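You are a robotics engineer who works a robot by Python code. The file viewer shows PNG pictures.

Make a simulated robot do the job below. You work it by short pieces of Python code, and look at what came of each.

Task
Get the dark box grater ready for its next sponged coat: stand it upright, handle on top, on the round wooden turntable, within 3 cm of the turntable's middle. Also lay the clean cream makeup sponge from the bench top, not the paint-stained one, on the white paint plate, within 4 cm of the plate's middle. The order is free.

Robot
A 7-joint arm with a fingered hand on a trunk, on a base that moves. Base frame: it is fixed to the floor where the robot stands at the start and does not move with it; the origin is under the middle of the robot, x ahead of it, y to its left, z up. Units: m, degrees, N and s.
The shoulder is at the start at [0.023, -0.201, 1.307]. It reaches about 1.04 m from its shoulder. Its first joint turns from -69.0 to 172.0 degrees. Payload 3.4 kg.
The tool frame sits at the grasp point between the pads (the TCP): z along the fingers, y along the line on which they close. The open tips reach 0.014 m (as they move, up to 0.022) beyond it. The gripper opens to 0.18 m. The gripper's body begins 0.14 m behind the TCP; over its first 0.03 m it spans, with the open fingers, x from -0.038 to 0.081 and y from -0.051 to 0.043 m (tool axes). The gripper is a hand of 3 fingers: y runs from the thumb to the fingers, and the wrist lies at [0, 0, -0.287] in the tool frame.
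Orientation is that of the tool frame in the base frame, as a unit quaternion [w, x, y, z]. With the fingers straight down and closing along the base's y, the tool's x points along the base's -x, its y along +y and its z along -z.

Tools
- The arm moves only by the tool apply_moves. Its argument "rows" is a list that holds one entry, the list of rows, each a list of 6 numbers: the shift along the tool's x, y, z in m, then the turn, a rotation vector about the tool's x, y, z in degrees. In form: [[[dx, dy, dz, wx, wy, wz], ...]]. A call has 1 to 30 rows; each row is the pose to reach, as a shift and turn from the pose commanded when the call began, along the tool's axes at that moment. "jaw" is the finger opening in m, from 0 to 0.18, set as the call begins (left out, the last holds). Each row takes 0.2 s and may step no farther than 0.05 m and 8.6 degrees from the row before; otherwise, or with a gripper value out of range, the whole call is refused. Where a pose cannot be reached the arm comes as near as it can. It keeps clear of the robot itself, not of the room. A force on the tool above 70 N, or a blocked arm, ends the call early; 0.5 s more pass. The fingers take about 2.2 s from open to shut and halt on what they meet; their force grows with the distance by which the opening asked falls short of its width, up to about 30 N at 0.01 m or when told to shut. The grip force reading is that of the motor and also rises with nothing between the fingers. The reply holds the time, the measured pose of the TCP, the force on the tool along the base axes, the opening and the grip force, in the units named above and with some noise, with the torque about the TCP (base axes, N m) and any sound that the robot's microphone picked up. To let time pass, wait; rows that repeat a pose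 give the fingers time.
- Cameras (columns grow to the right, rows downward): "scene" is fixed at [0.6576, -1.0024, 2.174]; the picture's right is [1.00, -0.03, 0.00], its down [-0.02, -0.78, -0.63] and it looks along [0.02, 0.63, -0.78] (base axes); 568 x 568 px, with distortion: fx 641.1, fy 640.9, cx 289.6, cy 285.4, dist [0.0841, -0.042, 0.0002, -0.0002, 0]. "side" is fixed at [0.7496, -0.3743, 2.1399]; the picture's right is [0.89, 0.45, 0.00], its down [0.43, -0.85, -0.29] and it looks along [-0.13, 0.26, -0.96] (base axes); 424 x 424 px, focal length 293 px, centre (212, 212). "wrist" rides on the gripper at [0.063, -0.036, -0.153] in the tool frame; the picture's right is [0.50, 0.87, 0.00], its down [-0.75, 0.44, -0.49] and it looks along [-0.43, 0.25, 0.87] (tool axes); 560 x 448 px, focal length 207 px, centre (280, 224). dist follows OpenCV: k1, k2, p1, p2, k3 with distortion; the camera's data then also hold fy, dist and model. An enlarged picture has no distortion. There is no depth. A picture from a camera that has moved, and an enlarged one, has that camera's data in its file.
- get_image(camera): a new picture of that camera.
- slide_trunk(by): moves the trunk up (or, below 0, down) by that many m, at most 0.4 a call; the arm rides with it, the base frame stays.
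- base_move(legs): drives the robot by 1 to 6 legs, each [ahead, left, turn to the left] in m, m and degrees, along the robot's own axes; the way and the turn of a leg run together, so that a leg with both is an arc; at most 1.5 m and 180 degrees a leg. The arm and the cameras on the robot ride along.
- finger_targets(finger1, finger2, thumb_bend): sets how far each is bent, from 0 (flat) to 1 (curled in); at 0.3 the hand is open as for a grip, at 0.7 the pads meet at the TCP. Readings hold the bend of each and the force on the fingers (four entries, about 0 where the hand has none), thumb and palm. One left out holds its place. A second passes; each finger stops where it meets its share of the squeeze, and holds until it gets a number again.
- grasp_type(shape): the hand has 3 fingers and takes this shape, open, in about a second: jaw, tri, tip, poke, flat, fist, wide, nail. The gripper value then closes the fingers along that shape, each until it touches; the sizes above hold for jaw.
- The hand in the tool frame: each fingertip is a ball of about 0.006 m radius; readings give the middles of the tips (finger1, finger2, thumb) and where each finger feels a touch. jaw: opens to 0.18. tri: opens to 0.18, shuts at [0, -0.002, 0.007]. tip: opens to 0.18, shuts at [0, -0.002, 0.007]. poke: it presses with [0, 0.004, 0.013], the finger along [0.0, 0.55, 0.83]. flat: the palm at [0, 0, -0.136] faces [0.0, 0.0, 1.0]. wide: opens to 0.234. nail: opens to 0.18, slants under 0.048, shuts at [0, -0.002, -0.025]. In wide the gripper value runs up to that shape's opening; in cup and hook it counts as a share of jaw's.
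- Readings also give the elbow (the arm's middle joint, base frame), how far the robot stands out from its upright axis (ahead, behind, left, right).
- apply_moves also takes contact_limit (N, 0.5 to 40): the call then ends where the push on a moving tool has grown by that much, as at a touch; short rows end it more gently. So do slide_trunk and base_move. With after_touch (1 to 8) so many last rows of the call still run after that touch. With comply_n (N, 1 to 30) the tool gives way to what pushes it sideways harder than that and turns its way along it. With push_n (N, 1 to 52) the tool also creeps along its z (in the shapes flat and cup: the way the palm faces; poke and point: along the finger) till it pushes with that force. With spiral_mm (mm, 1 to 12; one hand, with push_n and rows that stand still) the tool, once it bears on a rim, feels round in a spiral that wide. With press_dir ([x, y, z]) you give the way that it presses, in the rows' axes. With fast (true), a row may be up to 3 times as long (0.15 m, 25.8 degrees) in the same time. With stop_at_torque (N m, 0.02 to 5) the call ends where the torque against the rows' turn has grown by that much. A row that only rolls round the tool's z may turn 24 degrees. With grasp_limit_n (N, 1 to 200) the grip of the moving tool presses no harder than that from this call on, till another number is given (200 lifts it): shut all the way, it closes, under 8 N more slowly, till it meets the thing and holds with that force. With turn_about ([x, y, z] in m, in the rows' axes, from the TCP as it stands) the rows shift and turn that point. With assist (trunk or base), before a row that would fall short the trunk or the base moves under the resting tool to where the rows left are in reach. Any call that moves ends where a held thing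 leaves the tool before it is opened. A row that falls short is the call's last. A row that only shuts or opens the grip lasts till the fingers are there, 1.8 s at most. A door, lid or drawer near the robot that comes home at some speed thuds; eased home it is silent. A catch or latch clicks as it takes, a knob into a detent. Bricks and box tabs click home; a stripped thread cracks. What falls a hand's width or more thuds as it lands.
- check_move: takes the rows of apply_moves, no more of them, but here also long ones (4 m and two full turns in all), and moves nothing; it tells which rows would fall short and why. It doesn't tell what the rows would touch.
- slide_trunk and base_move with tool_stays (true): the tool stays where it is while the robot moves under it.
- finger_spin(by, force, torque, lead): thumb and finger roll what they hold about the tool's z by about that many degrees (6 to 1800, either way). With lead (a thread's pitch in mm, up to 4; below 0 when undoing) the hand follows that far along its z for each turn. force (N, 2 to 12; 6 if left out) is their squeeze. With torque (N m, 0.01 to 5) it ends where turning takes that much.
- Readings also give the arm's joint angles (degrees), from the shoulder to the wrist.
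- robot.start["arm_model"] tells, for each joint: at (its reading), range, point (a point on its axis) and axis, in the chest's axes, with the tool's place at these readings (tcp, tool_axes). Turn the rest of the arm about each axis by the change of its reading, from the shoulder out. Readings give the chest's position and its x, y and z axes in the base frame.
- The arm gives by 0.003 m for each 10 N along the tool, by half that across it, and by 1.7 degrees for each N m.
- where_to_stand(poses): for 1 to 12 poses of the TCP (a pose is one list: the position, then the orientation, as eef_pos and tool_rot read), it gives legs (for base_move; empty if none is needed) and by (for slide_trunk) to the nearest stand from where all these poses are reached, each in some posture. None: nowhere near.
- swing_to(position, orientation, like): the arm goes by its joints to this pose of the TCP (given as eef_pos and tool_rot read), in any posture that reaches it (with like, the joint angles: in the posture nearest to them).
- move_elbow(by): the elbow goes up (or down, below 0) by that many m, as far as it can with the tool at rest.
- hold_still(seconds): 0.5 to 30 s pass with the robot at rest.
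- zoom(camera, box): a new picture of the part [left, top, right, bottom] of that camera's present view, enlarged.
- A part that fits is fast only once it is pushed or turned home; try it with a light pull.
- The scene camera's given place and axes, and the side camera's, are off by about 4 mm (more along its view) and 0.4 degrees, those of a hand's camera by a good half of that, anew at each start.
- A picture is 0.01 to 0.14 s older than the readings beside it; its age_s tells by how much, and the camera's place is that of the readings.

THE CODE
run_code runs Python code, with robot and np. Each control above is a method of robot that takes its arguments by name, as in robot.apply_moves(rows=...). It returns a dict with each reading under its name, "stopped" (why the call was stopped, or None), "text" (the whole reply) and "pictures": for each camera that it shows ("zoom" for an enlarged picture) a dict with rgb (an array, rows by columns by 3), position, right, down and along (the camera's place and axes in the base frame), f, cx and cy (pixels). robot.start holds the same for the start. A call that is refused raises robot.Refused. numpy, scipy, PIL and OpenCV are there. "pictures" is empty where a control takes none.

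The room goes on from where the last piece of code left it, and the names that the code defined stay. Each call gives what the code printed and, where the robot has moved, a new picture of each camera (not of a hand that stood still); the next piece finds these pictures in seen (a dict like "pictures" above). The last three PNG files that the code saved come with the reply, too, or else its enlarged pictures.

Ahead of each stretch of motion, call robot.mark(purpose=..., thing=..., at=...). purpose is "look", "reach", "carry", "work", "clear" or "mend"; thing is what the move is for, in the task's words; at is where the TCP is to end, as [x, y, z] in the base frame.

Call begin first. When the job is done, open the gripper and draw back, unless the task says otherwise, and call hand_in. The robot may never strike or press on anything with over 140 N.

Request:
begin()

```text
The code runs in /workdir/runs/start0.
time_s: 0.0
eef_pos: [0.334, -0.4051, 1.1789]
tool_rot: [0.0, 0.001, 1.0, 0.0]
wrist_force: [0.2, -0.3, -0.4]
torque: [-0.02, -0.01, 0.0]
gripper_width: 0.1801
finger_force: 0.0
shape: jaw
bend: [0.3, 0.3, 0.3]
finger forces: [0.0, 0.0, 0.1, 0.0, 0.0, 0.0]
fingertips: [[0.0829, 0.0483, 0.0075], [-0.0827, 0.0485, 0.0072], [-0.0002, -0.096, 0.0073]]
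joint angles: [60.5, 85.9, -32.0, 114.4, -80.1, 116.2, 119.7]
elbow: [0.0753, -0.5819, 1.3058]
trunk travel left (down, up): [-0.413, 0.129]
robot x, y, heading: [-0.0, 0.0006, 0.1]
stands out: [0.427, 0.256, 0.237, 0.663]
chest position: [0.0062, -0.0077, 1.3066]
chest axes: [[0.9999, 0.0001, -0.0127], [0.0, 1.0, 0.006], [0.0127, -0.006, 0.9999]]
at 0 s; pictures: scene, wrist, side
```

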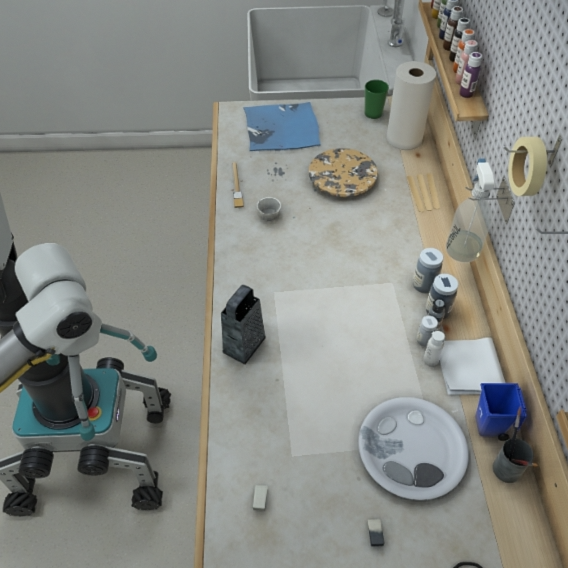

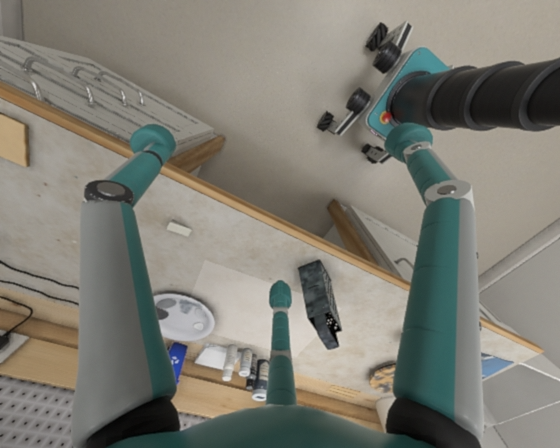

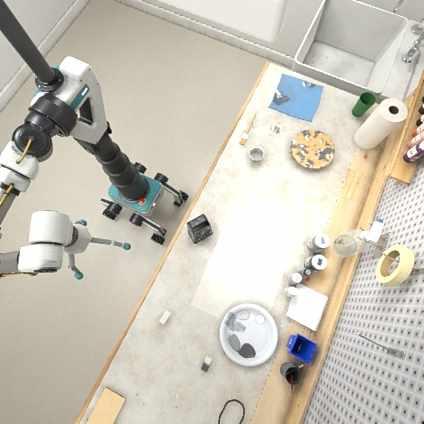

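```python
import numpy as np, cv2
from PIL import Image
print(robot.start.keys())
for k,v in robot.start['pictures'].items():
    print(k,{a:b for a,b in v.items() if a!='rgb'})
print(robot.start['arm_model'])
z1=robot.zoom(camera='scene',box=[195,270,295,370])
z2=robot.zoom(camera='side',box=[170,198,230,258])
z3=robot.zoom(camera='scene',box=[295,125,395,225])
for z in (z1,z2,z3):
    print(z['text'])
    print({a:b for a,b in z['pictures']['zoom'].items() if a!='rgb'}, z['pictures']['zoom']['rgb'].shape)
```

```text
dict_keys(['stopped', 'text', 'time_s', 'eef_pos', 'tool_rot', 'wrist_force', 'torque', 'gripper_width', 'finger_force', 'shape', 'bend', 'finger forces', 'fingertips', 'joint angles', 'elbow', 'trunk travel left (down, up)', 'robot x, y, heading', 'stands out', 'chest position', 'chest axes', 'pictures', 'arm_model'])
scene {'position': array([ 0.6576, -1.0024,  2.174 ]), 'right': array([ 0.9996, -0.0289,  0.    ]), 'down': array([-0.0225, -0.7782, -0.6276]), 'along': array([ 0.0181,  0.6274, -0.7785]), 'f': 641.1, 'cx': 289.6, 'cy': 285.4, 'fy': 640.9, 'dist': array([ 0.0841, -0.042 ,  0.0002, -0.0002,  0.    ]), 'model': 'radial', 'age_s': 0.032}
wrist {'position': array([ 0.2695, -0.4403,  1.3322]), 'right': array([-0.4993,  0.8664, -0.0018]), 'down': array([0.7537, 0.4354, 0.4923]), 'along': array([ 0.4273,  0.2444, -0.8704]), 'f': 206.6, 'cx': 280.0, 'cy': 224.0, 'age_s': 0.025}
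side {'position': array([ 0.7496, -0.3743,  2.1399]), 'right': array([0.8921, 0.4518, 0.    ]), 'down': array([ 0.4328, -0.8547, -0.2867]), 'along': array([-0.1295,  0.2557, -0.958 ]), 'f': 293.3, 'cx': 212.0, 'cy': 212.0, 'age_s': 0.032}
{'at': [60.46, 85.9, -32.03, 114.44, -80.07, 116.2, 119.71], 'range': [[-66.0, 170.0], [-23.0, 147.0], [-147.0, 147.0], [2.0, 144.0], [-164.0, 164.0], [-115.0, 115.0], [-172.0, 172.0]], 'point': [[0.018, -0.1182, 0.0013], [0.018, -0.1932, 0.0017], [0.0252, -0.3083, -0.0016], [0.0702, -0.5757, 0.0058], [0.1715, -0.5532, 0.0622], [0.3254, -0.3869, 0.169], [0.3261, -0.3876, 0.114]], 'axis': [[-0.0001, -1.0, 0.006], [-0.4917, -0.0052, -0.8708], [0.0622, -0.9976, -0.0292], [-0.4756, -0.0554, 0.8779], [0.7731, 0.4498, 0.4472], [-0.4954, 0.8685, -0.0171], [0.0141, -0.0117, -0.9998]], 'slides': [False, False, False, False, False, False, False], 'tcp': [0.3294, -0.3903, -0.1181], 'tool_axes': [[-0.9999, 0.0, -0.0141], [0.0002, 0.9999, -0.0117], [0.0141, -0.0117, -0.9998]]}
5.69 times; it has an f, cx and cy of its own
{'position': array([ 0.6576, -1.0024,  2.174 ]), 'right': array([ 0.9996, -0.0289,  0.    ]), 'down': array([-0.0225, -0.7782, -0.6276]), 'along': array([ 0.0181,  0.6274, -0.7785]), 'f': 3644.7, 'cx': 536.9, 'cy': 87.5, 'age_s': 0.032} (568, 568, 3)
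7.07 times; it has an f, cx and cy of its own
{'position': array([ 0.7496, -0.3743,  2.1399]), 'right': array([0.8921, 0.4518, 0.    ]), 'down': array([ 0.4328, -0.8547, -0.2867]), 'along': array([-0.1295,  0.2557, -0.958 ]), 'f': 2072.9, 'cx': 296.8, 'cy': 98.9, 'age_s': 0.032} (424, 424, 3)
5.70 times; it has an f, cx and cy of its own
{'position': array([ 0.6576, -1.0024,  2.174 ]), 'right': array([ 0.9996, -0.0289,  0.    ]), 'down': array([-0.0225, -0.7782, -0.6276]), 'along': array([ 0.0181,  0.6274, -0.7785]), 'f': 3653.5, 'cx': -30.9, 'cy': 910.5, 'age_s': 0.032} (568, 568, 3)
at 0 s; pictures: 002_zoom.png, 003_zoom.png, 004_zoom.png
```

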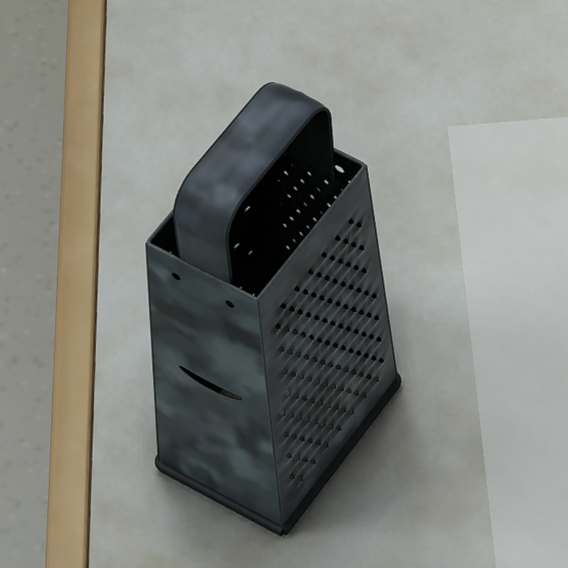

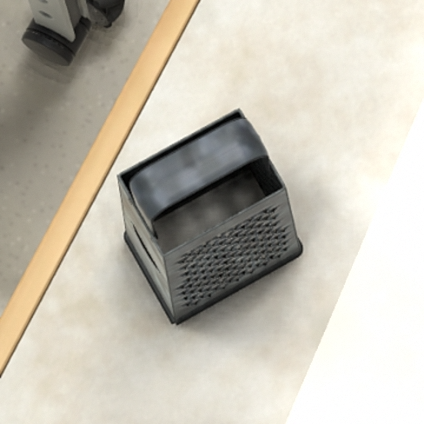

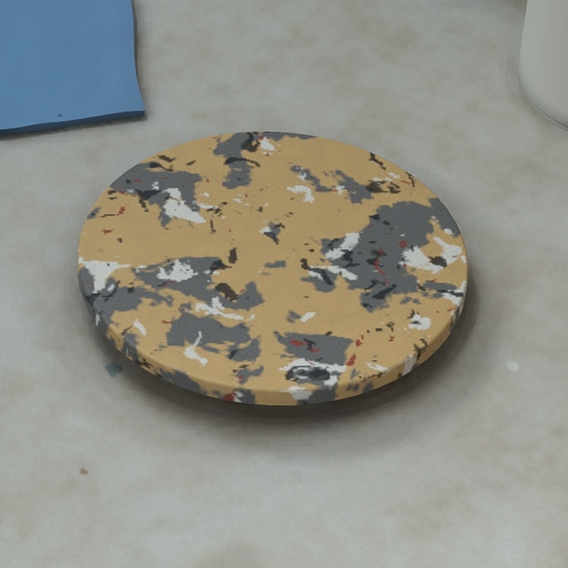

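```python
Z={}
Z['gr_sc']=z1['pictures']['zoom'];Z['gr_si']=z2['pictures']['zoom'];Z['tt_sc']=z3['pictures']['zoom']
def zz(name,cam,box):
    z=robot.zoom(camera=cam,box=box); Z[name]=z['pictures']['zoom']; return Z[name]
zz('tt_si','side',[278,115,348,185])
zz('sp_sc','scene',[215,455,305,545])
zz('sp_si','side',[135,287,195,347])
```

```text
at 0 s; pictures: 005_zoom.png, 006_zoom.png, 007_zoom.png
```

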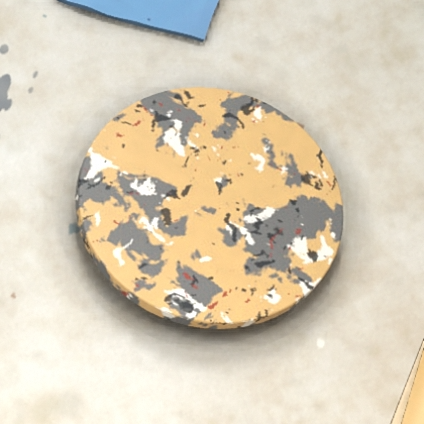

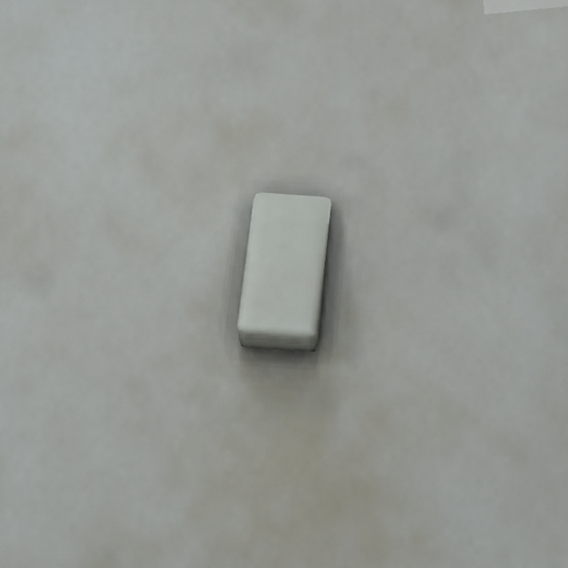

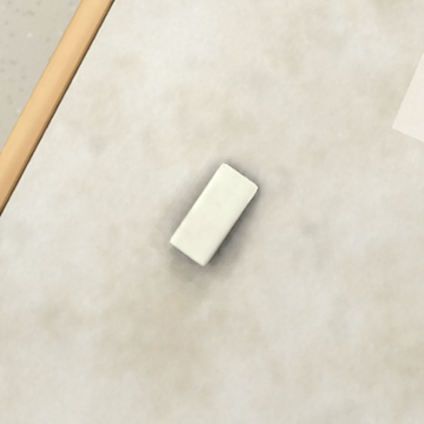

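```python
zz('pl_sc','scene',[345,385,485,525])
zz('pl_si','side',[195,290,295,390])
zz('sp2_sc','scene',[330,478,420,568])
```

```text
at 0 s; pictures: 008_zoom.png, 009_zoom.png, 010_zoom.png
```

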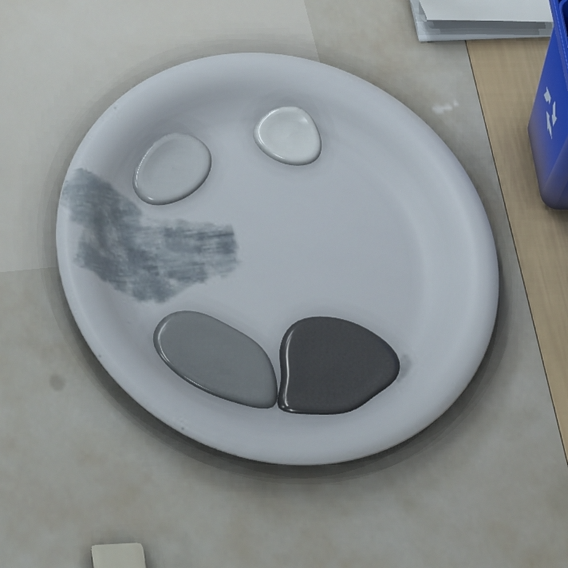

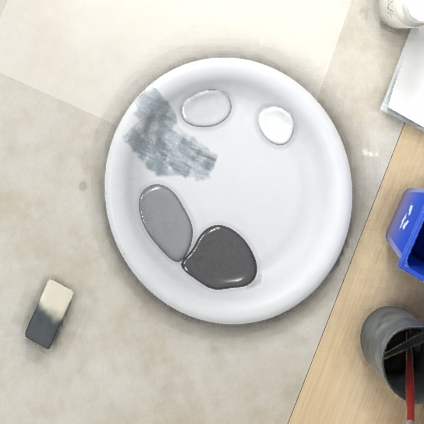

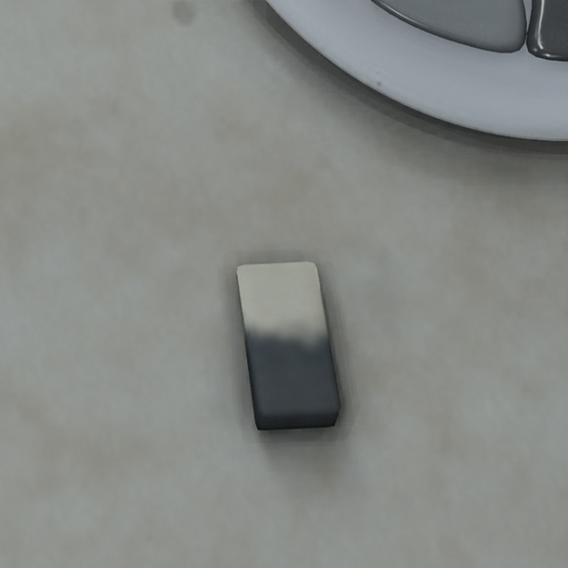

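```python
def ray(c,u,v):
    if c.get('dist') is not None and 'fy' in c:
        K=np.array([[c['f'],0,c['cx']],[0,c['fy'],c['cy']],[0,0,1]])
        x,y=cv2.undistortPoints(np.array([[[u,v]]],float),K,np.array(c['dist']))[0,0]
    else:
        x=(u-c['cx'])/c['f'];y=(v-c['cy'])/c['f']
    d=np.array(c['right'])*x+np.array(c['down'])*y+np.array(c['along'])
    return np.array(c['position'],float),d/np.linalg.norm(d)
def tri(*obs):
    A=np.zeros((3,3));b=np.zeros(3);rs=[]
    for c,u,v in obs:
        o,d=ray(c,u,v);M=np.eye(3)-np.outer(d,d);A+=M;b+=M@o;rs.append((o,M))
    p=np.linalg.solve(A,b)
    return p,[round(float(np.linalg.norm(M@(p-o))),4) for o,M in rs]
def onz(c,u,v,z):
    o,d=ray(c,u,v);return o+d*(z-o[2])/d[2]
def proj(c,p):
    q=np.array(p)-c['position'];x=q@c['right'];y=q@c['down'];z=q@c['along']
    x/=z;y/=z
    if c.get('dist') is not None and 'fy' in c:
        k=c['dist'];r2=x*x+y*y;s=1+k[0]*r2+k[1]*r2*r2;x*=s;y*=s
    return np.array([c['cx']+c['f']*x,c['cy']+c['f']*y])
np.set_printoptions(precision=4,suppress=True)
G=lambda a,b:tri((Z['gr_sc'],*a),(Z['gr_si'],*b))
print('top corners')
print(G((146,243),(118,175)),G((258,297),(165,253)),G((366,164),(285,187)))
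print('bottom corners')
print(G((155,465),(124,236)),G((286,535),(176,324)),G((402,383),(303,251)))
T=lambda a,b:tri((Z['tt_sc'],*a),(Z['tt_si'],*b))
print('tt',T((178,271),(145,186)),T((403,244),(298,231)),T((298,343),(187,276)),T((267,145),(258,110)),T((226,291),(167,216)))
S=lambda a,b:tri((Z['sp_sc'],*a),(Z['sp_si'],*b))
print('sp',S((255,193),(223,162)),S((331,198),(259,186)),S((238,328),(169,241)),S((318,333),(205,266)))
P=lambda a,b:tri((Z['pl_sc'],*a),(Z['pl_si'],*b))
print('pl',P((288,135),(276,125)),P((173,168),(206,107)),P((405,362),(256,285)),P((57,382),(83,186)))
zz('gr_wr','wrist',[270,250,380,360]);zz('sp_wr','wrist',[140,190,220,270])
```

```text
top corners
(array([ 0.5325, -0.1642,  1.0434]), [0.0014, 0.0014]) (array([ 0.576 , -0.1911,  1.0437]), [0.0012, 0.0012]) (array([ 0.6172, -0.1294,  1.045 ]), [0.0013, 0.0013])
bottom corners
(array([ 0.5242, -0.1678,  0.893 ]), [0.0017, 0.0017]) (array([ 0.5785, -0.2016,  0.8901]), [0.0012, 0.0012]) (array([ 0.6267, -0.1254,  0.887 ]), [0.0013, 0.0013])
tt (array([0.8098, 0.4317, 0.9151]), [0.0032, 0.0032]) (array([0.9279, 0.4469, 0.9174]), [0.0036, 0.0036]) (array([0.8667, 0.3733, 0.9173]), [0.0032, 0.0032]) (array([0.8646, 0.5381, 0.909 ]), [0.0031, 0.0031]) (array([0.8339, 0.4148, 0.9158]), [0.0038, 0.0038])
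sp (array([ 0.6034, -0.4919,  0.8952]), [0.0007, 0.0007]) (array([ 0.6279, -0.494 ,  0.8946]), [0.0007, 0.0007]) (array([ 0.5988, -0.5406,  0.909 ]), [0.0006, 0.0006]) (array([ 0.6235, -0.543 ,  0.9093]), [0.0003, 0.0003])
pl (array([ 0.9519, -0.3547,  0.9028]), [0.0017, 0.0017]) (array([ 0.888 , -0.37  ,  0.8984]), [0.0009, 0.0009]) (array([ 0.9893, -0.4862,  0.9129]), [0.0019, 0.0019]) (array([ 0.8157, -0.4844,  0.8951]), [0.0011, 0.0011])
at 0 s; pictures: 011_zoom.png, 012_zoom.png
```

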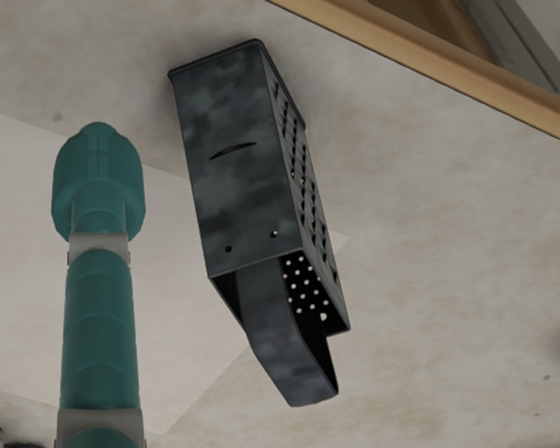

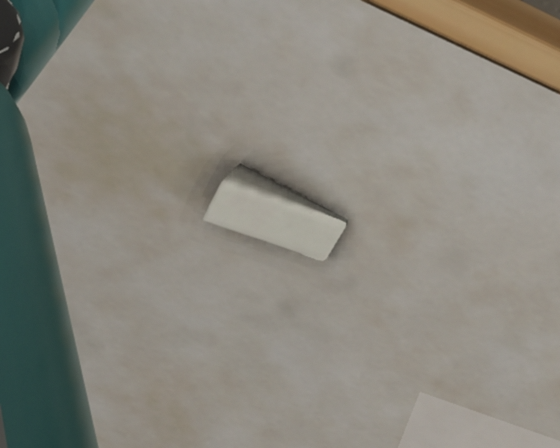

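```python
W=Z['gr_wr'];A=Z['gr_sc'];B=Z['gr_si']
pts={
'g_top_nl':[(A,146,243),(B,118,175),(W,304,247)],
'g_top_nr':[(A,258,297),(B,165,253),(W,208,277)],
'g_top_fl':[(B,240,109),(W,350,328)],
'g_bot_nl':[(A,155,465),(B,124,236),(W,261,40)],
'g_bot_nr':[(A,286,535),(B,176,324),(W,167,74)],
'g_hole1':[(A,176,276),(W,274,234)],
'g_hole2':[(A,229,303),(W,228,249)],
}
W=Z['sp_wr'];A=Z['sp_sc'];B=Z['sp_si']
pts.update({
's_fl':[(A,255,193),(B,223,162),(W,347,223)],
's_fr':[(A,331,198),(B,259,186),(W,326,261)],
's_nl':[(A,238,328),(B,169,241),(W,222,181)],
's_nr':[(A,318,333),(B,205,266),(W,204,219)],
's_nl_b':[(A,241,346),(W,241,164)],
'paper':[(A,485,14),(B,393,127),(W,420,394)],
})
for k,v in pts.items():
    print(k,tri(*v), [tri(v[i],v[j])[0] for i in range(len(v)) for j in range(i+1,len(v))])
zz('w1','wrist',[340,330,440,430]);zz('w2','wrist',[135,265,235,365]);zz('sc_b','scene',[195,80,445,330])
```

```text
g_top_nl (array([ 0.5336, -0.1665,  1.0483]), [0.0021, 0.0016, 0.0009]) [array([ 0.5325, -0.1642,  1.0434]), array([ 0.532 , -0.1694,  1.0511]), array([ 0.535 , -0.1657,  1.0478])]
g_top_nr (array([ 0.5772, -0.1942,  1.0488]), [0.002, 0.0021, 0.0021]) [array([ 0.576 , -0.1911,  1.0437]), array([ 0.5755, -0.1975,  1.0517]), array([ 0.5787, -0.1936,  1.048 ])]
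g_top_fl (array([ 0.577 , -0.1024,  1.0471]), [0.0006, 0.0006]) [array([ 0.577 , -0.1024,  1.0471])]
g_bot_nl (array([ 0.5248, -0.1689,  0.8959]), [0.002, 0.0017, 0.0005]) [array([ 0.5242, -0.1678,  0.893 ]), array([ 0.5232, -0.1712,  0.8994]), array([ 0.5261, -0.1682,  0.8948])]
g_bot_nr (array([ 0.5798, -0.2049,  0.8964]), [0.002, 0.0024, 0.0023]) [array([ 0.5785, -0.2016,  0.8901]), array([ 0.578 , -0.2086,  0.9008]), array([ 0.5812, -0.2042,  0.8951])]
g_hole1 (array([ 0.5428, -0.1771,  1.0392]), [0.0002, 0.0002]) [array([ 0.5428, -0.1771,  1.0392])]
g_hole2 (array([ 0.5636, -0.1915,  1.0403]), [0.0006, 0.0006]) [array([ 0.5636, -0.1915,  1.0403])]
s_fl (array([ 0.6036, -0.4941,  0.9001]), [0.0008, 0.0028, 0.003]) [array([ 0.6034, -0.4919,  0.8952]), array([ 0.6024, -0.4959,  0.9027]), array([ 0.6043, -0.4945,  0.8988])]
s_fr (array([ 0.628 , -0.4962,  0.8993]), [0.0008, 0.0027, 0.0029]) [array([ 0.6279, -0.494 ,  0.8946]), array([ 0.6268, -0.4978,  0.9018]), array([ 0.6288, -0.4965,  0.8981])]
s_nl (array([ 0.5989, -0.543 ,  0.9145]), [0.0006, 0.0032, 0.0035]) [array([ 0.5988, -0.5406,  0.909 ]), array([ 0.5977, -0.5448,  0.917 ]), array([ 0.5994, -0.5434,  0.9134])]
s_nr (array([ 0.6232, -0.5451,  0.9124]), [0.001, 0.0027, 0.0036]) [array([ 0.6235, -0.543 ,  0.9093]), array([ 0.6222, -0.5466,  0.9145]), array([ 0.6235, -0.5458,  0.911 ])]
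s_nl_b (array([ 0.598 , -0.5443,  0.9008]), [0.0013, 0.0013]) [array([ 0.598 , -0.5443,  0.9008])]
paper (array([ 0.6803, -0.434 ,  0.8978]), [0.0015, 0.003, 0.0028]) [array([ 0.6801, -0.4314,  0.8917]), array([ 0.6784, -0.4361,  0.9008]), array([ 0.6817, -0.434 ,  0.8964])]
at 0 s; pictures: 013_zoom.png, 014_zoom.png, 015_zoom.png
```

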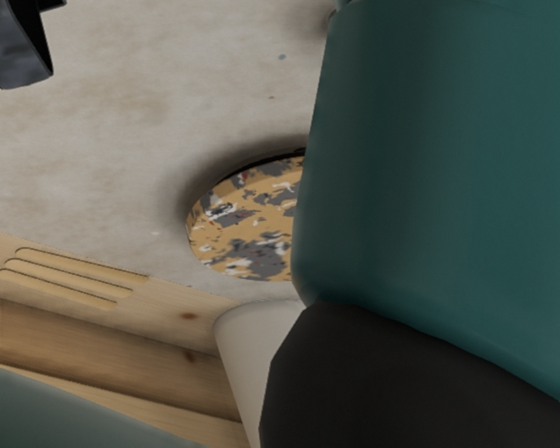

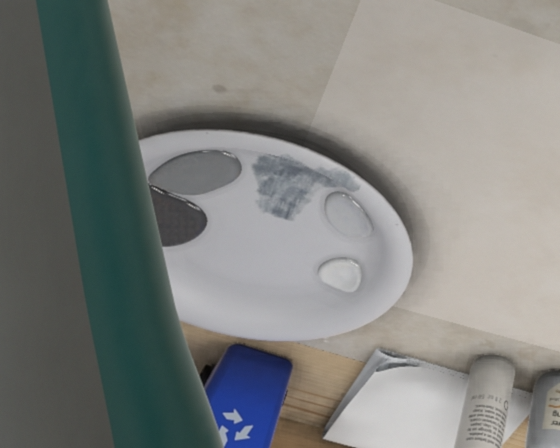

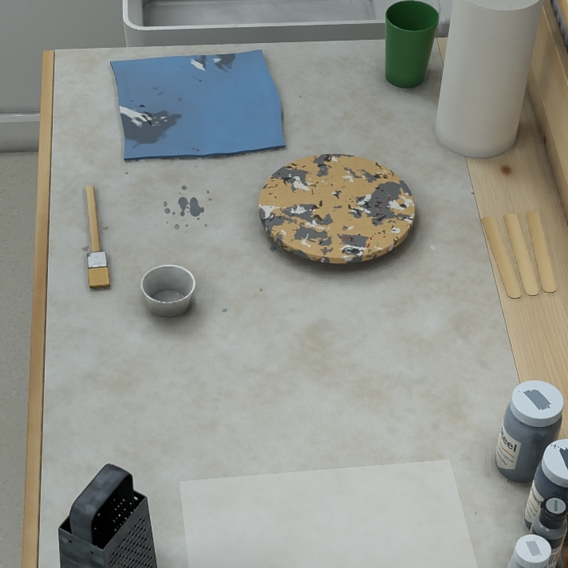

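```python
zz('hand_sc','scene',[30,290,190,450]);zz('hand_si','side',[40,195,140,295]);zz('under','wrist',[0,0,448,358])
SC=robot.start['pictures']['scene'];SI=robot.start['pictures']['side'];WR=robot.start['pictures']['wrist']
print('wheels',onz(SC,147,497,0.05),onz(SC,157,404,0.05),onz(SC,20,502,0.05))
print('edge',onz(SC,196,560,0.897),onz(SC,213,104,0.897))
print('cab',onz(WR,224,140,0.0),onz(WR,330,203,0.0))
from scipy.spatial.transform import Rotation as Rot
def Rdown(yaw):
    # yaw: direction (deg, from base x) of tool y (thumb -> fingers)
    a=np.radians(yaw);y=np.array([np.cos(a),np.sin(a),0]);z=np.array([0,0,-1.]);return np.column_stack([np.cross(y,z),y,z])
def quat(R):
    q=Rot.from_matrix(R).as_quat();return [float(q[3]),float(q[0]),float(q[1]),float(q[2])]
def pose(p,yaw): return [float(x) for x in p]+quat(Rdown(yaw))
for yaw in (-5,175):
    print(yaw,robot.where_to_stand(poses=[pose([0.613,-0.525,0.905],yaw),pose([0.935,-0.43,0.91],yaw),pose([0.935,-0.43,1.0],yaw)])['text'])
for yaw in (145,-35):
    print(yaw,robot.where_to_stand(poses=[pose([0.865,0.445,1.10],yaw),pose([0.865,0.445,1.18],yaw)])['text'])
```

```text
wheels [ 0.2064 -0.1816  0.05  ] [0.2026 0.1625 0.05  ] [-0.2064 -0.1806  0.05  ]
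edge [ 0.4922 -0.6313  0.897 ] [0.458  0.7991 0.897 ]
cab [ 0.5885 -0.6488 -0.    ] [0.602  0.1526 0.    ]
-5 legs: [[0.3, -0.15, 0.0]]
by: -0.1
175 legs: [[0.3, -0.15, 0.0]]
by: -0.1
145 legs: [[0.15, 0.3, 0.0], [0.0, 0.0, 60.0]]
by: 0.0
-35 legs: [[0.15, 0.3, 0.0], [0.0, 0.0, 60.0]]
by: 0.0
at 0 s; pictures: scene, wrist, side, 016_zoom.png, 017_zoom.png, 018_zoom.png
```

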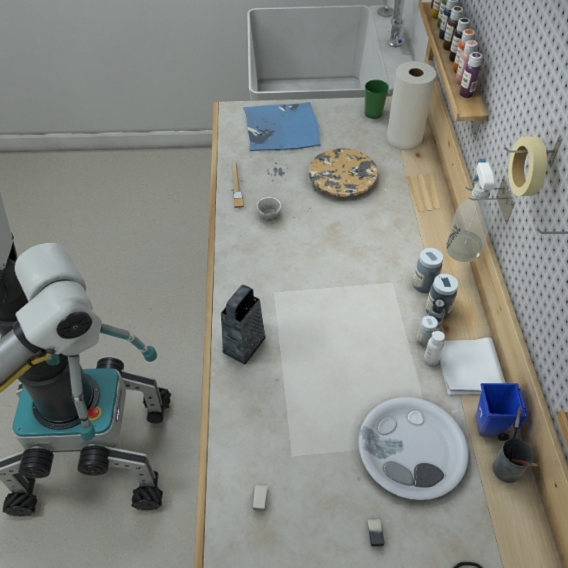

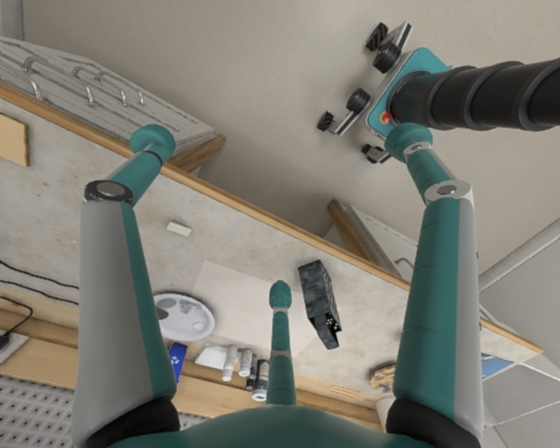

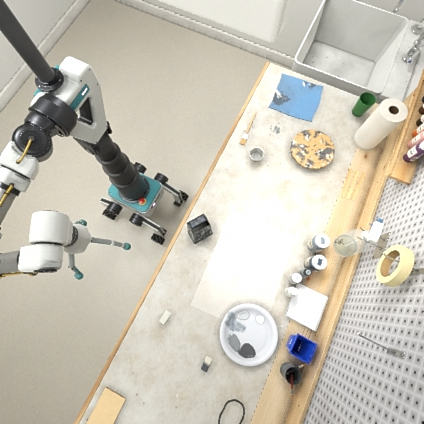

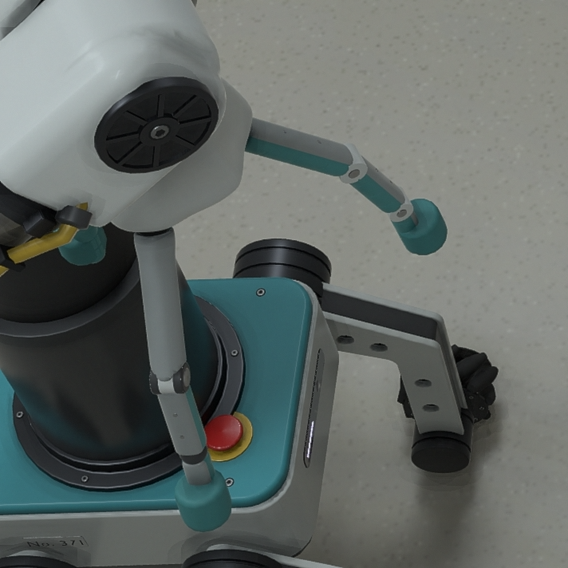

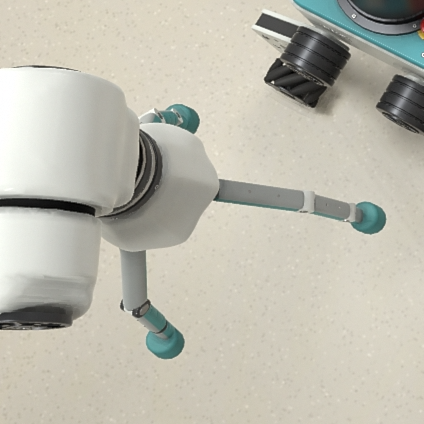

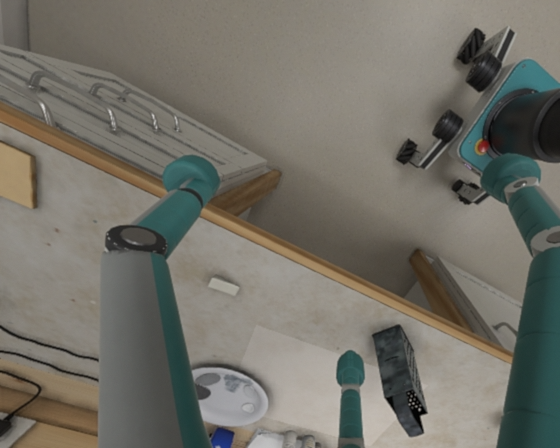

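```python
from scipy.optimize import least_squares
U=Z['under']
for z in (0,0.06):
    print('cab',z,onz(U,266,162,z),onz(U,100,68,z),onz(U,440,260,z),onz(U,510,312,z),'legs',onz(U,272,170,z),onz(U,282,175,z),onz(U,417,249,z),onz(U,409,259,z))
def circ(c,uv,z):
    P=np.array([onz(c,u,v,z)[:2] for u,v in uv])
    r=least_squares(lambda x:np.linalg.norm(P-x[:2],axis=1)-x[2],[*P.mean(0),0.1]);return r.x,np.abs(r.fun).max().round(4)
tt_sc=[(79,255),(100,195),(160,152),(260,131),(360,146),(430,190),(467,260),(445,325),(380,375),(280,393),(180,372),(110,322)]
tt_si=[(77,195),(100,130),(150,95),(205,88),(280,110),(328,160),(343,220),(322,277),(270,313),(215,321),(150,303),(100,260)]
for z in (0.915,0.92,0.925,0.93):
    print(z,circ(Z['tt_sc'],tt_sc,z),circ(Z['tt_si'],tt_si,z))
pl_sc=[(56,235),(80,145),(150,78),(250,52),(360,80),(450,155),(499,290),(470,380),(400,443),(305,464),(190,432),(95,345)]
pl_si=[(105,185),(130,105),(175,68),(225,57),(290,78),(335,128),(353,200),(335,265),(290,310),(235,324),(170,303),(122,252)]
for z in (0.905,0.91,0.915,0.92):
    print(z,circ(Z['pl_sc'],pl_sc,z),circ(Z['pl_si'],pl_si,z))
print('tt 3 views',tri((Z['tt_sc'],313,373),(Z['tt_si'],181,302),(Z['w1'],221,210)),tri((Z['tt_sc'],403,244),(Z['tt_si'],298,231),(Z['w1'],271,276)))
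print('plate floor',tri((Z['pl_sc'],288,135),(Z['pl_si'],276,125),(Z['w2'],340,274)),tri((Z['pl_sc'],173,168),(Z['pl_si'],206,107),(Z['w2'],349,215)))
zz('h_sc','scene',[218,278,268,328]);zz('h_si','side',[182,208,218,244]);zz('h_wr','wrist',[300,305,355,355])
```

```text
cab 0 [ 0.568 -0.728  0.   ] [ 0.575  -1.4367  0.    ] [0.5551 0.3109 0.    ] [0.6168 0.9326 0.    ] legs [ 0.5867 -0.6906  0.    ] [ 0.5836 -0.6405  0.    ] [0.5664 0.157  0.    ] [0.6379 0.1549 0.    ]
cab 0.06 [ 0.5545 -0.7151  0.06  ] [ 0.5612 -1.3918  0.06  ] [0.5422 0.2771 0.06  ] [0.6012 0.8707 0.06  ] legs [ 0.5724 -0.6793  0.06  ] [ 0.5694 -0.6315  0.06  ] [0.553  0.1301 0.06  ] [0.6213 0.1281 0.06  ]
0.915 (array([0.8567, 0.4419, 0.1007]), np.float64(0.0016)) (array([0.8627, 0.4412, 0.1012]), np.float64(0.0013))
0.92 (array([0.8559, 0.4362, 0.1003]), np.float64(0.0016)) (array([0.8622, 0.4379, 0.1008]), np.float64(0.0013))
0.925 (array([0.8551, 0.4304, 0.0999]), np.float64(0.0016)) (array([0.8618, 0.4346, 0.1003]), np.float64(0.0013))
0.93 (array([0.8543, 0.4247, 0.0995]), np.float64(0.0016)) (array([0.8613, 0.4312, 0.0999]), np.float64(0.0013))
0.905 (array([ 0.934 , -0.4195,  0.1132]), np.float64(0.0017)) (array([ 0.9364, -0.4234,  0.1139]), np.float64(0.0016))
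0.91 (array([ 0.9329, -0.4218,  0.1127]), np.float64(0.0017)) (array([ 0.9357, -0.4232,  0.1135]), np.float64(0.0016))
0.915 (array([ 0.9318, -0.4241,  0.1123]), np.float64(0.0017)) (array([ 0.9349, -0.423 ,  0.113 ]), np.float64(0.0016))
0.92 (array([ 0.9307, -0.4264,  0.1118]), np.float64(0.0017)) (array([ 0.9342, -0.4228,  0.1125]), np.float64(0.0015))
tt 3 views (array([0.8712, 0.3433, 0.9254]), [0.0034, 0.0026, 0.0026]) (array([0.9241, 0.4365, 0.9331]), [0.0055, 0.0051, 0.0059])
plate floor (array([ 0.9515, -0.3569,  0.9045]), [0.0022, 0.0026, 0.0032]) (array([ 0.8875, -0.3727,  0.9021]), [0.0014, 0.0027, 0.0034])
at 0 s; pictures: 024_zoom.png, 025_zoom.png, 026_zoom.png
```

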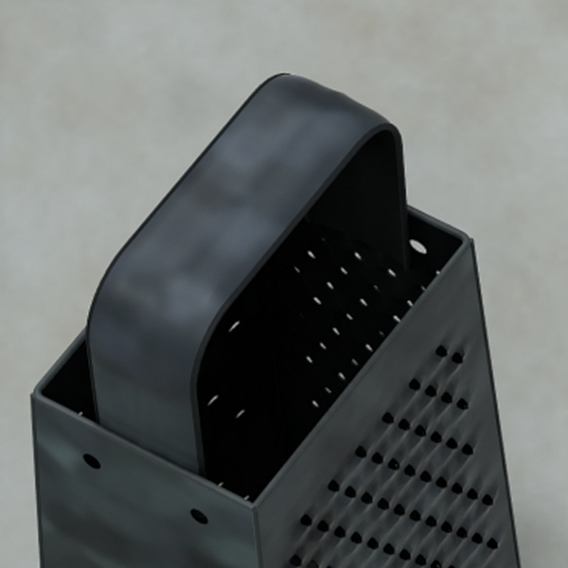

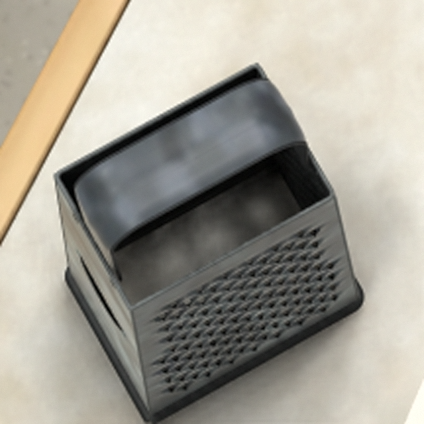

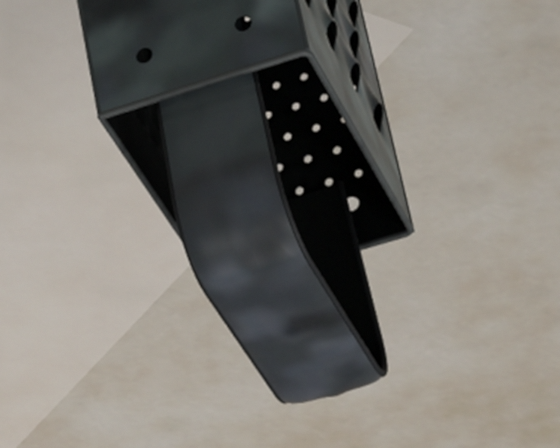

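```python
# small bundle adjustment: 6 offsets per camera with the stated priors
def adj(c,d):
    c=dict(c);R=Rot.from_rotvec(d[3:]).as_matrix()
    c['position']=np.array(c['position'])+d[:3]
    for k in('right','down','along'): c[k]=R@np.array(c[k])
    return c
def which(c):
    p=np.array(c['position']); return 0 if p[1]<-0.9 else (1 if p[2]>2 else 2)
HS,HI,HW=Z['h_sc'],Z['h_si'],Z['h_wr']
obs=dict(pts)
obs['g_top_nl']=[(HS,31,396),(HI,54,174),(HW,305,52)]
obs['g_top_nr']=[(HS,256,508),(HI,133,306),(HW,99,118)]
obs['g_top_fr']=[(HS,472,238),(HI,334,197)]
obs['g_top_fl']=[(HI,259,63),(HW,413,232)]
obs['g_hole1']=[(HS,92,461),(HW,243,23)];obs['g_hole2']=[(HS,199,516),(HW,144,55)]
obs['g_hole3']=[(HS,418,247)] ; del obs['g_hole3']
obs['paper2']=[(Z['sc_b'],180,481),(HW,413,29)]
obs['t1']=[(Z['tt_sc'],313,373),(Z['tt_si'],181,302),(Z['w1'],221,210)]
obs['t2']=[(Z['tt_sc'],178,271),(Z['tt_si'],145,186)]
obs['t3']=[(Z['tt_sc'],403,244),(Z['tt_si'],298,231)]
obs['t4']=[(Z['tt_sc'],298,343),(Z['tt_si'],187,276)]
obs['t5']=[(Z['tt_sc'],267,145),(Z['tt_si'],258,110)]
obs['spot1']=[(Z['tt_sc'],513,366),(Z['tt_si'],320,343),(Z['w1'],156,233)]
obs['spot2']=[(Z['tt_sc'],84,471),(Z['tt_si'],13,295),(Z['w1'],271,98)]
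obs['spot3']=[(Z['pl_sc'],57,382),(Z['pl_si'],83,186),(Z['w2'],219,89)]
obs['p1']=[(Z['pl_sc'],288,135),(Z['pl_si'],276,125),(Z['w2'],340,274)]
obs['p2']=[(Z['pl_sc'],173,168),(Z['pl_si'],206,107),(Z['w2'],349,215)]
names=list(obs);flat=['paper','paper2','spot1','spot2','spot3','g_bot_nl','g_bot_nr'][:5]
X0=np.array([tri(*obs[n])[0] for n in names])
sig=np.array([[.004]*3+[np.radians(.4)/1.5]*3]*2+[[.0025]*3+[np.radians(.25)/1.5]*3])
def res(x):
    D=x[:18].reshape(3,6);zb=x[18];X=x[19:].reshape(-1,3);r=list((D/sig).ravel())
    for n,p in zip(names,X):
        for c,u,v in obs[n]:
            w=which(c);o,d=ray(adj(c,D[w]),u,v);e=(p-o)-d*((p-o)@d)
            r+=list(e/(0.0007*max(np.linalg.norm(p-o),0.8)))
        if n in flat: r.append((p[2]-zb)/0.0005)
    return np.array(r)
sol=least_squares(res,np.r_[np.zeros(18),0.897,X0.ravel()],loss='soft_l1',x_scale=0.001)
D=sol.x[:18].reshape(3,6);print(D[:,:3],np.degrees(D[:,3:]),'bench',sol.x[18],np.sqrt(np.mean(sol.fun**2)))
X=dict(zip(names,sol.x[19:].reshape(-1,3)))
for n in names: print(n,X[n])
fix=lambda c:adj(c,D[which(c)])
zt=np.mean([X[k][2] for k in('t2','t3','t4','t5')])
print(zt,circ(fix(Z['tt_sc']),tt_sc,zt),circ(fix(Z['tt_si']),tt_si,zt))
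for z in (0.91,0.915): print(circ(fix(Z['pl_sc']),pl_sc,z),circ(fix(Z['pl_si']),pl_si,z))
C=np.array([X[k] for k in('g_top_nl','g_top_nr','g_top_fr','g_top_fl')]);gc=C.mean(0)
ul=(C[3]+C[2]-C[0]-C[1])/2;uw=(C[1]+C[2]-C[0]-C[3])/2
print(gc,np.linalg.norm(ul),np.degrees(np.arctan2(ul[1],ul[0])),np.linalg.norm(uw),np.degrees(np.arctan2(uw[1],uw[0])))
def overlay(cs,lines,fn):
    ims=[]
    for c in cs:
        im=np.ascontiguousarray(c['rgb']).copy()
        for L in lines:
            q=np.array([proj(c,p) for p in L]);cv2.polylines(im,[(q*16).astype(np.int32)],False,(255,0,0),1,cv2.LINE_AA,4)
        ims.append(np.pad(im,((0,568-im.shape[0]),(0,0),(0,0))))
    Image.fromarray(np.hstack(ims)).save(fn)
def handle(gc,yaw,H=0.038,w=0.025,L=0.074,r=0.015):
    a=np.radians(yaw);e=np.array([np.cos(a),np.sin(a),0]);n=np.array([np.sin(a),-np.cos(a),0]);pr=[(-L/2,0)]
    pr+=[(-L/2+r-r*np.cos(t),H-r+r*np.sin(t)) for t in np.linspace(0,np.pi/2,8)]
    pr+=[(-s,h) for s,h in pr[::-1]]
    return [[gc+e*s+n*k*w/2+[0,0,h] for s,h in pr] for k in(-1,1)]
overlay([fix(HS),fix(HI),fix(HW)],handle(gc,56.5)+[list(C)+[C[0]]],'ov.png')
```

```text
[[-0.0006 -0.0009  0.001 ]
 [-0.001  -0.0006 -0.0007]
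 [ 0.0006  0.0006 -0.0001]] [[ 0.0587  0.1365 -0.2083]
 [-0.1063  0.1466  0.0692]
 [ 0.2132 -0.0443  0.0705]] bench 0.9017878554474209 0.3252405870769762
g_top_nl [ 0.5317 -0.1699  1.0542]
g_top_nr [ 0.5751 -0.1969  1.0536]
g_top_fl [ 0.5733 -0.1058  1.0532]
g_bot_nl [ 0.5227 -0.1706  0.9028]
g_bot_nr [ 0.5773 -0.2073  0.9032]
g_hole1 [ 0.5426 -0.1766  1.0416]
g_hole2 [ 0.5634 -0.1904  1.0418]
s_fl [ 0.6012 -0.4941  0.9043]
s_fr [ 0.6255 -0.496   0.9034]
s_nl [ 0.5965 -0.5428  0.9182]
s_nr [ 0.6206 -0.545   0.9158]
s_nl_b [ 0.5969 -0.5423  0.9021]
paper [ 0.6778 -0.4342  0.9019]
g_top_fr [ 0.6163 -0.1359  1.056 ]
paper2 [0.647  0.0036 0.9017]
t1 [0.8677 0.3376 0.9317]
t2 [0.8069 0.4165 0.9308]
t3 [0.9238 0.4331 0.9308]
t4 [0.8631 0.3604 0.9309]
t5 [0.8608 0.5207 0.9254]
spot1 [0.9758 0.3718 0.9018]
spot2 [0.7537 0.3027 0.9018]
spot3 [ 0.8123 -0.4867  0.9019]
p1 [ 0.9482 -0.3575  0.9074]
p2 [ 0.8842 -0.3734  0.9054]
0.9294741433208955 (array([0.8563, 0.4273, 0.0998]), np.float64(0.0017)) (array([0.856 , 0.4272, 0.0997]), np.float64(0.0012))
(array([ 0.9316, -0.422 ,  0.1128]), np.float64(0.0018)) (array([ 0.9314, -0.4259,  0.1133]), np.float64(0.0015))
(array([ 0.9305, -0.4243,  0.1123]), np.float64(0.0018)) (array([ 0.9306, -0.4257,  0.1129]), np.float64(0.0015))
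[ 0.5741 -0.1521  1.0542] 0.07503109538987922 56.490628644774084 0.05179978526650936 -33.530566602449106
at 0 s; pictures: ov.png
```

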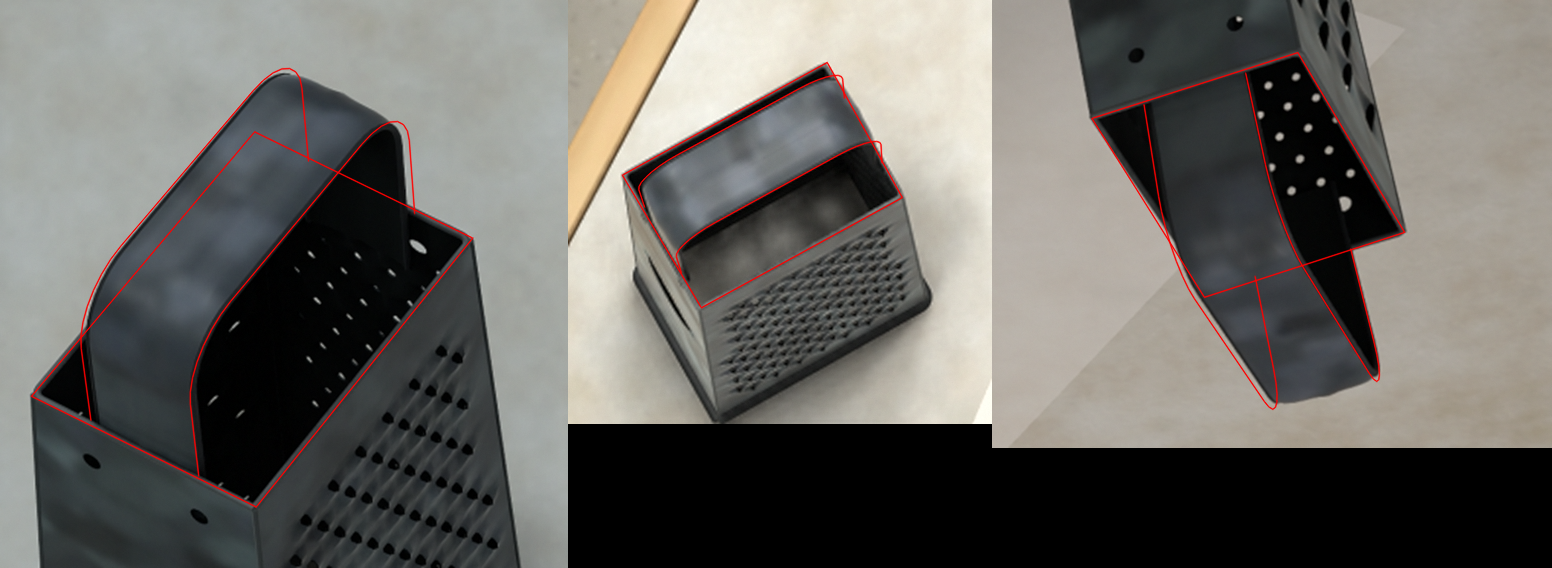

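```python
c=fix(Z['pl_sc'])
for n,(u,v) in dict(dark_top=(320,317),dark_l=(284,335),dark_r=(398,360),grey=(230,325),smear=(238,228),smear2=(240,265),white=(300,165),lightgrey=(205,180)).items(): print(n,onz(c,u,v,0.905))
def Rq(q): return Rot.from_quat([q[1],q[2],q[3],q[0]]).as_matrix()
def rows_for(p0,R0,poses):
    out=[]
    for p,R in poses:
        out.append([float(x) for x in np.r_[R0.T@(np.array(p)-p0),np.degrees(Rot.from_matrix(R0.T@R).as_rotvec())]])
    return out
st=robot.start;p0=np.array(st['eef_pos']);R0=Rq(st['tool_rot'])
b=np.array([0.235,-0.13,0])
seq=[([0.57,-0.535,1.179],90),([0.61,-0.535,0.98],84.5),([0.61,-0.535,0.915],84.5),([0.65,-0.52,0.98],84.5),([0.94,-0.43,0.97],84.5),([0.94,-0.43,0.918],84.5),([0.93,-0.43,1.0],84.5),([0.7,-0.28,1.16],115),([0.574,-0.152,1.15],146.5),([0.574,-0.152,1.08],146.5),([0.574,-0.152,1.16],146.5)]
r=robot.check_move(rows=[rows_for(p0,R0,[(np.array(p)-b,Rdown(y)) for p,y in seq])]);print(r['text'])
b2=np.array([0.20,0.53,0])
seq2=[(np.array([0.574,-0.152,1.16])-b,146.5),(np.array([0.856,0.427,1.16])-b2,146.5),(np.array([0.856,0.427,1.10])-b2,146.5),(np.array([0.856,0.427,1.2])-b2,146.5)]
r=robot.check_move(rows=[rows_for(p0,R0,[(p,Rdown(y)) for p,y in seq2])]);print(r['text'])
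```

```text
dark_top [ 0.949  -0.4583  0.905 ]
dark_l [ 0.9292 -0.4672  0.905 ]
dark_r [ 0.9845 -0.4823  0.905 ]
grey [ 0.9026 -0.461   0.905 ]
smear [ 0.9142 -0.4083  0.905 ]
smear2 [ 0.9123 -0.4288  0.905 ]
white [ 0.9522 -0.3736  0.905 ]
lightgrey [ 0.9008 -0.3805  0.905 ]
every row is in reach
fingertips at the last pose, as now bent (base frame): [[0.252, -0.063, 1.154], [0.344, 0.076, 1.154], [0.418, -0.073, 1.154]]
every row is in reach
fingertips at the last pose, as now bent (base frame): [[0.57, -0.143, 1.195], [0.661, -0.005, 1.195], [0.736, -0.153, 1.195]]
at 0 s; pictures: scene, wrist, side
```

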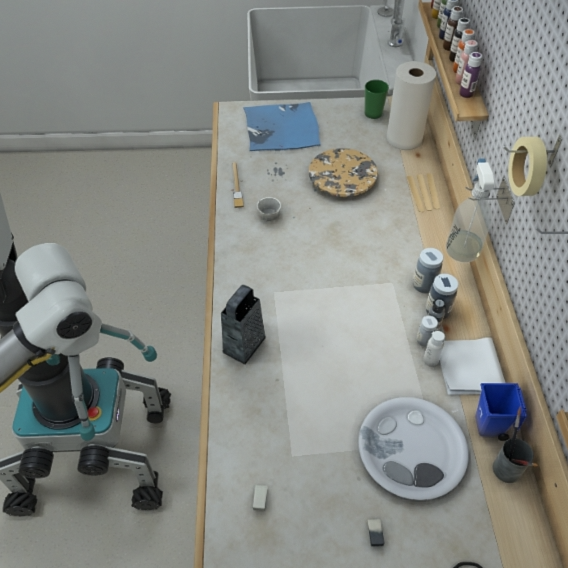

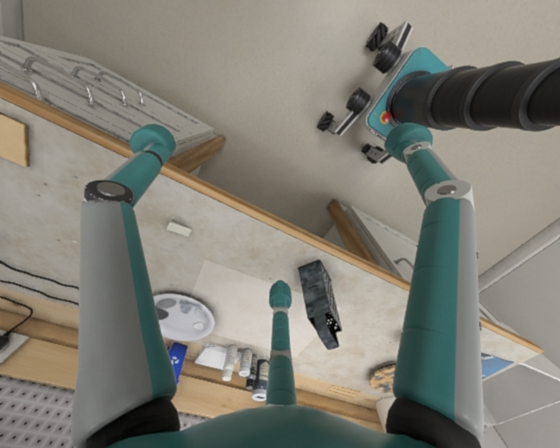

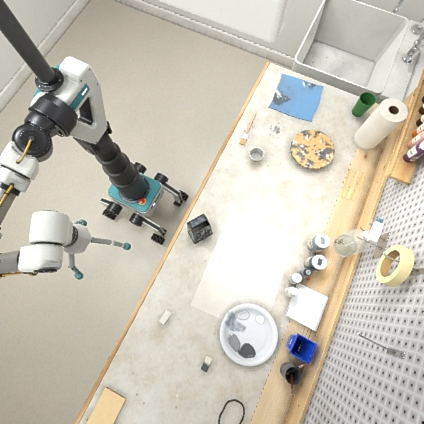

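```python
from scipy.interpolate import CubicSpline, PchipInterpolator
last=robot.start
def show(r):
    global last
    last=r
    for k in ('stopped','time_s','eef_pos','tool_rot','wrist_force','torque','gripper_width','finger_force','bend','finger forces','fingertips','joint angles','elbow','robot x, y, heading'):
        print(k,r.get(k))
    return r
def path(p0,R0,via,R1,v=0.2,w=35,nmin=3):
    """smooth path from p0 through via points, eased at both ends"""
    P=np.array([p0]+[np.array(x,float) for x in via]);s=np.r_[0,np.cumsum(np.linalg.norm(np.diff(P,axis=0),axis=1)+1e-9)]
    f=PchipInterpolator(s,P);ss=np.linspace(0,s[-1],400);Q=f(ss);L=np.r_[0,np.cumsum(np.linalg.norm(np.diff(Q,axis=0),axis=1)+1e-12)]
    rv=Rot.from_matrix(R0.T@R1).as_rotvec();ang=np.degrees(np.linalg.norm(rv))
    n=max(nmin,int(np.ceil(1.5*L[-1]/(v*0.2))),int(np.ceil(1.5*ang/(w*0.2))))
    t=np.arange(1,n+1)/n;u=3*t**2-2*t**3
    return [(f(np.interp(x*L[-1],L,ss)),R0@Rot.from_rotvec(rv*x).as_matrix()) for x in u]
def cur(): return np.array(last['eef_pos']),Rq(last['tool_rot'])
def go(via,yaw,v=0.2,w=35,nmin=3,**kw):
    p0,R0=cur();R1=Rdown(yaw) if np.isscalar(yaw) else (R0 if yaw is None else yaw)
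    return show(robot.apply_moves(rows=[rows_for(p0,R0,path(p0,R0,via,R1,v,w,nmin))],**kw))
robot.mark(purpose='reach',thing='clean cream makeup sponge',at=[0.6095,-0.536,0.917])
r=show(robot.base_move(legs=[[0.235,-0.13,0]]))
if r['stopped'] is None:
    r=go([[0.6095,-0.536,0.975]],84.5,jaw=0.06)
```

```text
stopped None
time_s 2.5
eef_pos [0.5728, -0.5334, 1.18]
tool_rot [-0.001, -0.003, 1.0, 0.001]
wrist_force [-0.6, -0.4, -0.1]
torque [0.0, -0.01, 0.0]
gripper_width 0.1801
finger_force 0.1
bend [0.3, 0.3, 0.3]
finger forces [0.0, 0.1, 0.0, 0.0, 0.0, 0.0]
fingertips [[0.0829, 0.0483, 0.0075], [-0.0827, 0.0485, 0.0072], [-0.0002, -0.096, 0.0073]]
joint angles [60.4, 85.9, -32.0, 114.4, -80.0, 116.2, 119.6]
elbow [0.3112, -0.7135, 1.3085]
robot x, y, heading [0.2357, -0.1301, 0.3]
stopped None
time_s 5.3
eef_pos [0.607, -0.5333, 0.9752]
tool_rot [0.001, 0.047, 0.999, 0.001]
wrist_force [-0.4, 0.3, 0.8]
torque [0.03, -0.03, -0.03]
gripper_width 0.0602
finger_force 0.1
bend [0.57, 0.57, 0.57]
finger forces [0.0, 0.0, 0.0, 0.0, 0.1, 0.0]
fingertips [[0.0306, 0.0179, 0.0077], [-0.0306, 0.0184, 0.0068], [-0.0003, -0.0363, 0.0069]]
joint angles [42.0, 87.9, -46.6, 114.3, -93.9, 85.9, 121.6]
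elbow [0.3031, -0.7113, 1.2926]
robot x, y, heading [0.2357, -0.1299, 0.3]
at 5 s; pictures: scene, wrist, side
```

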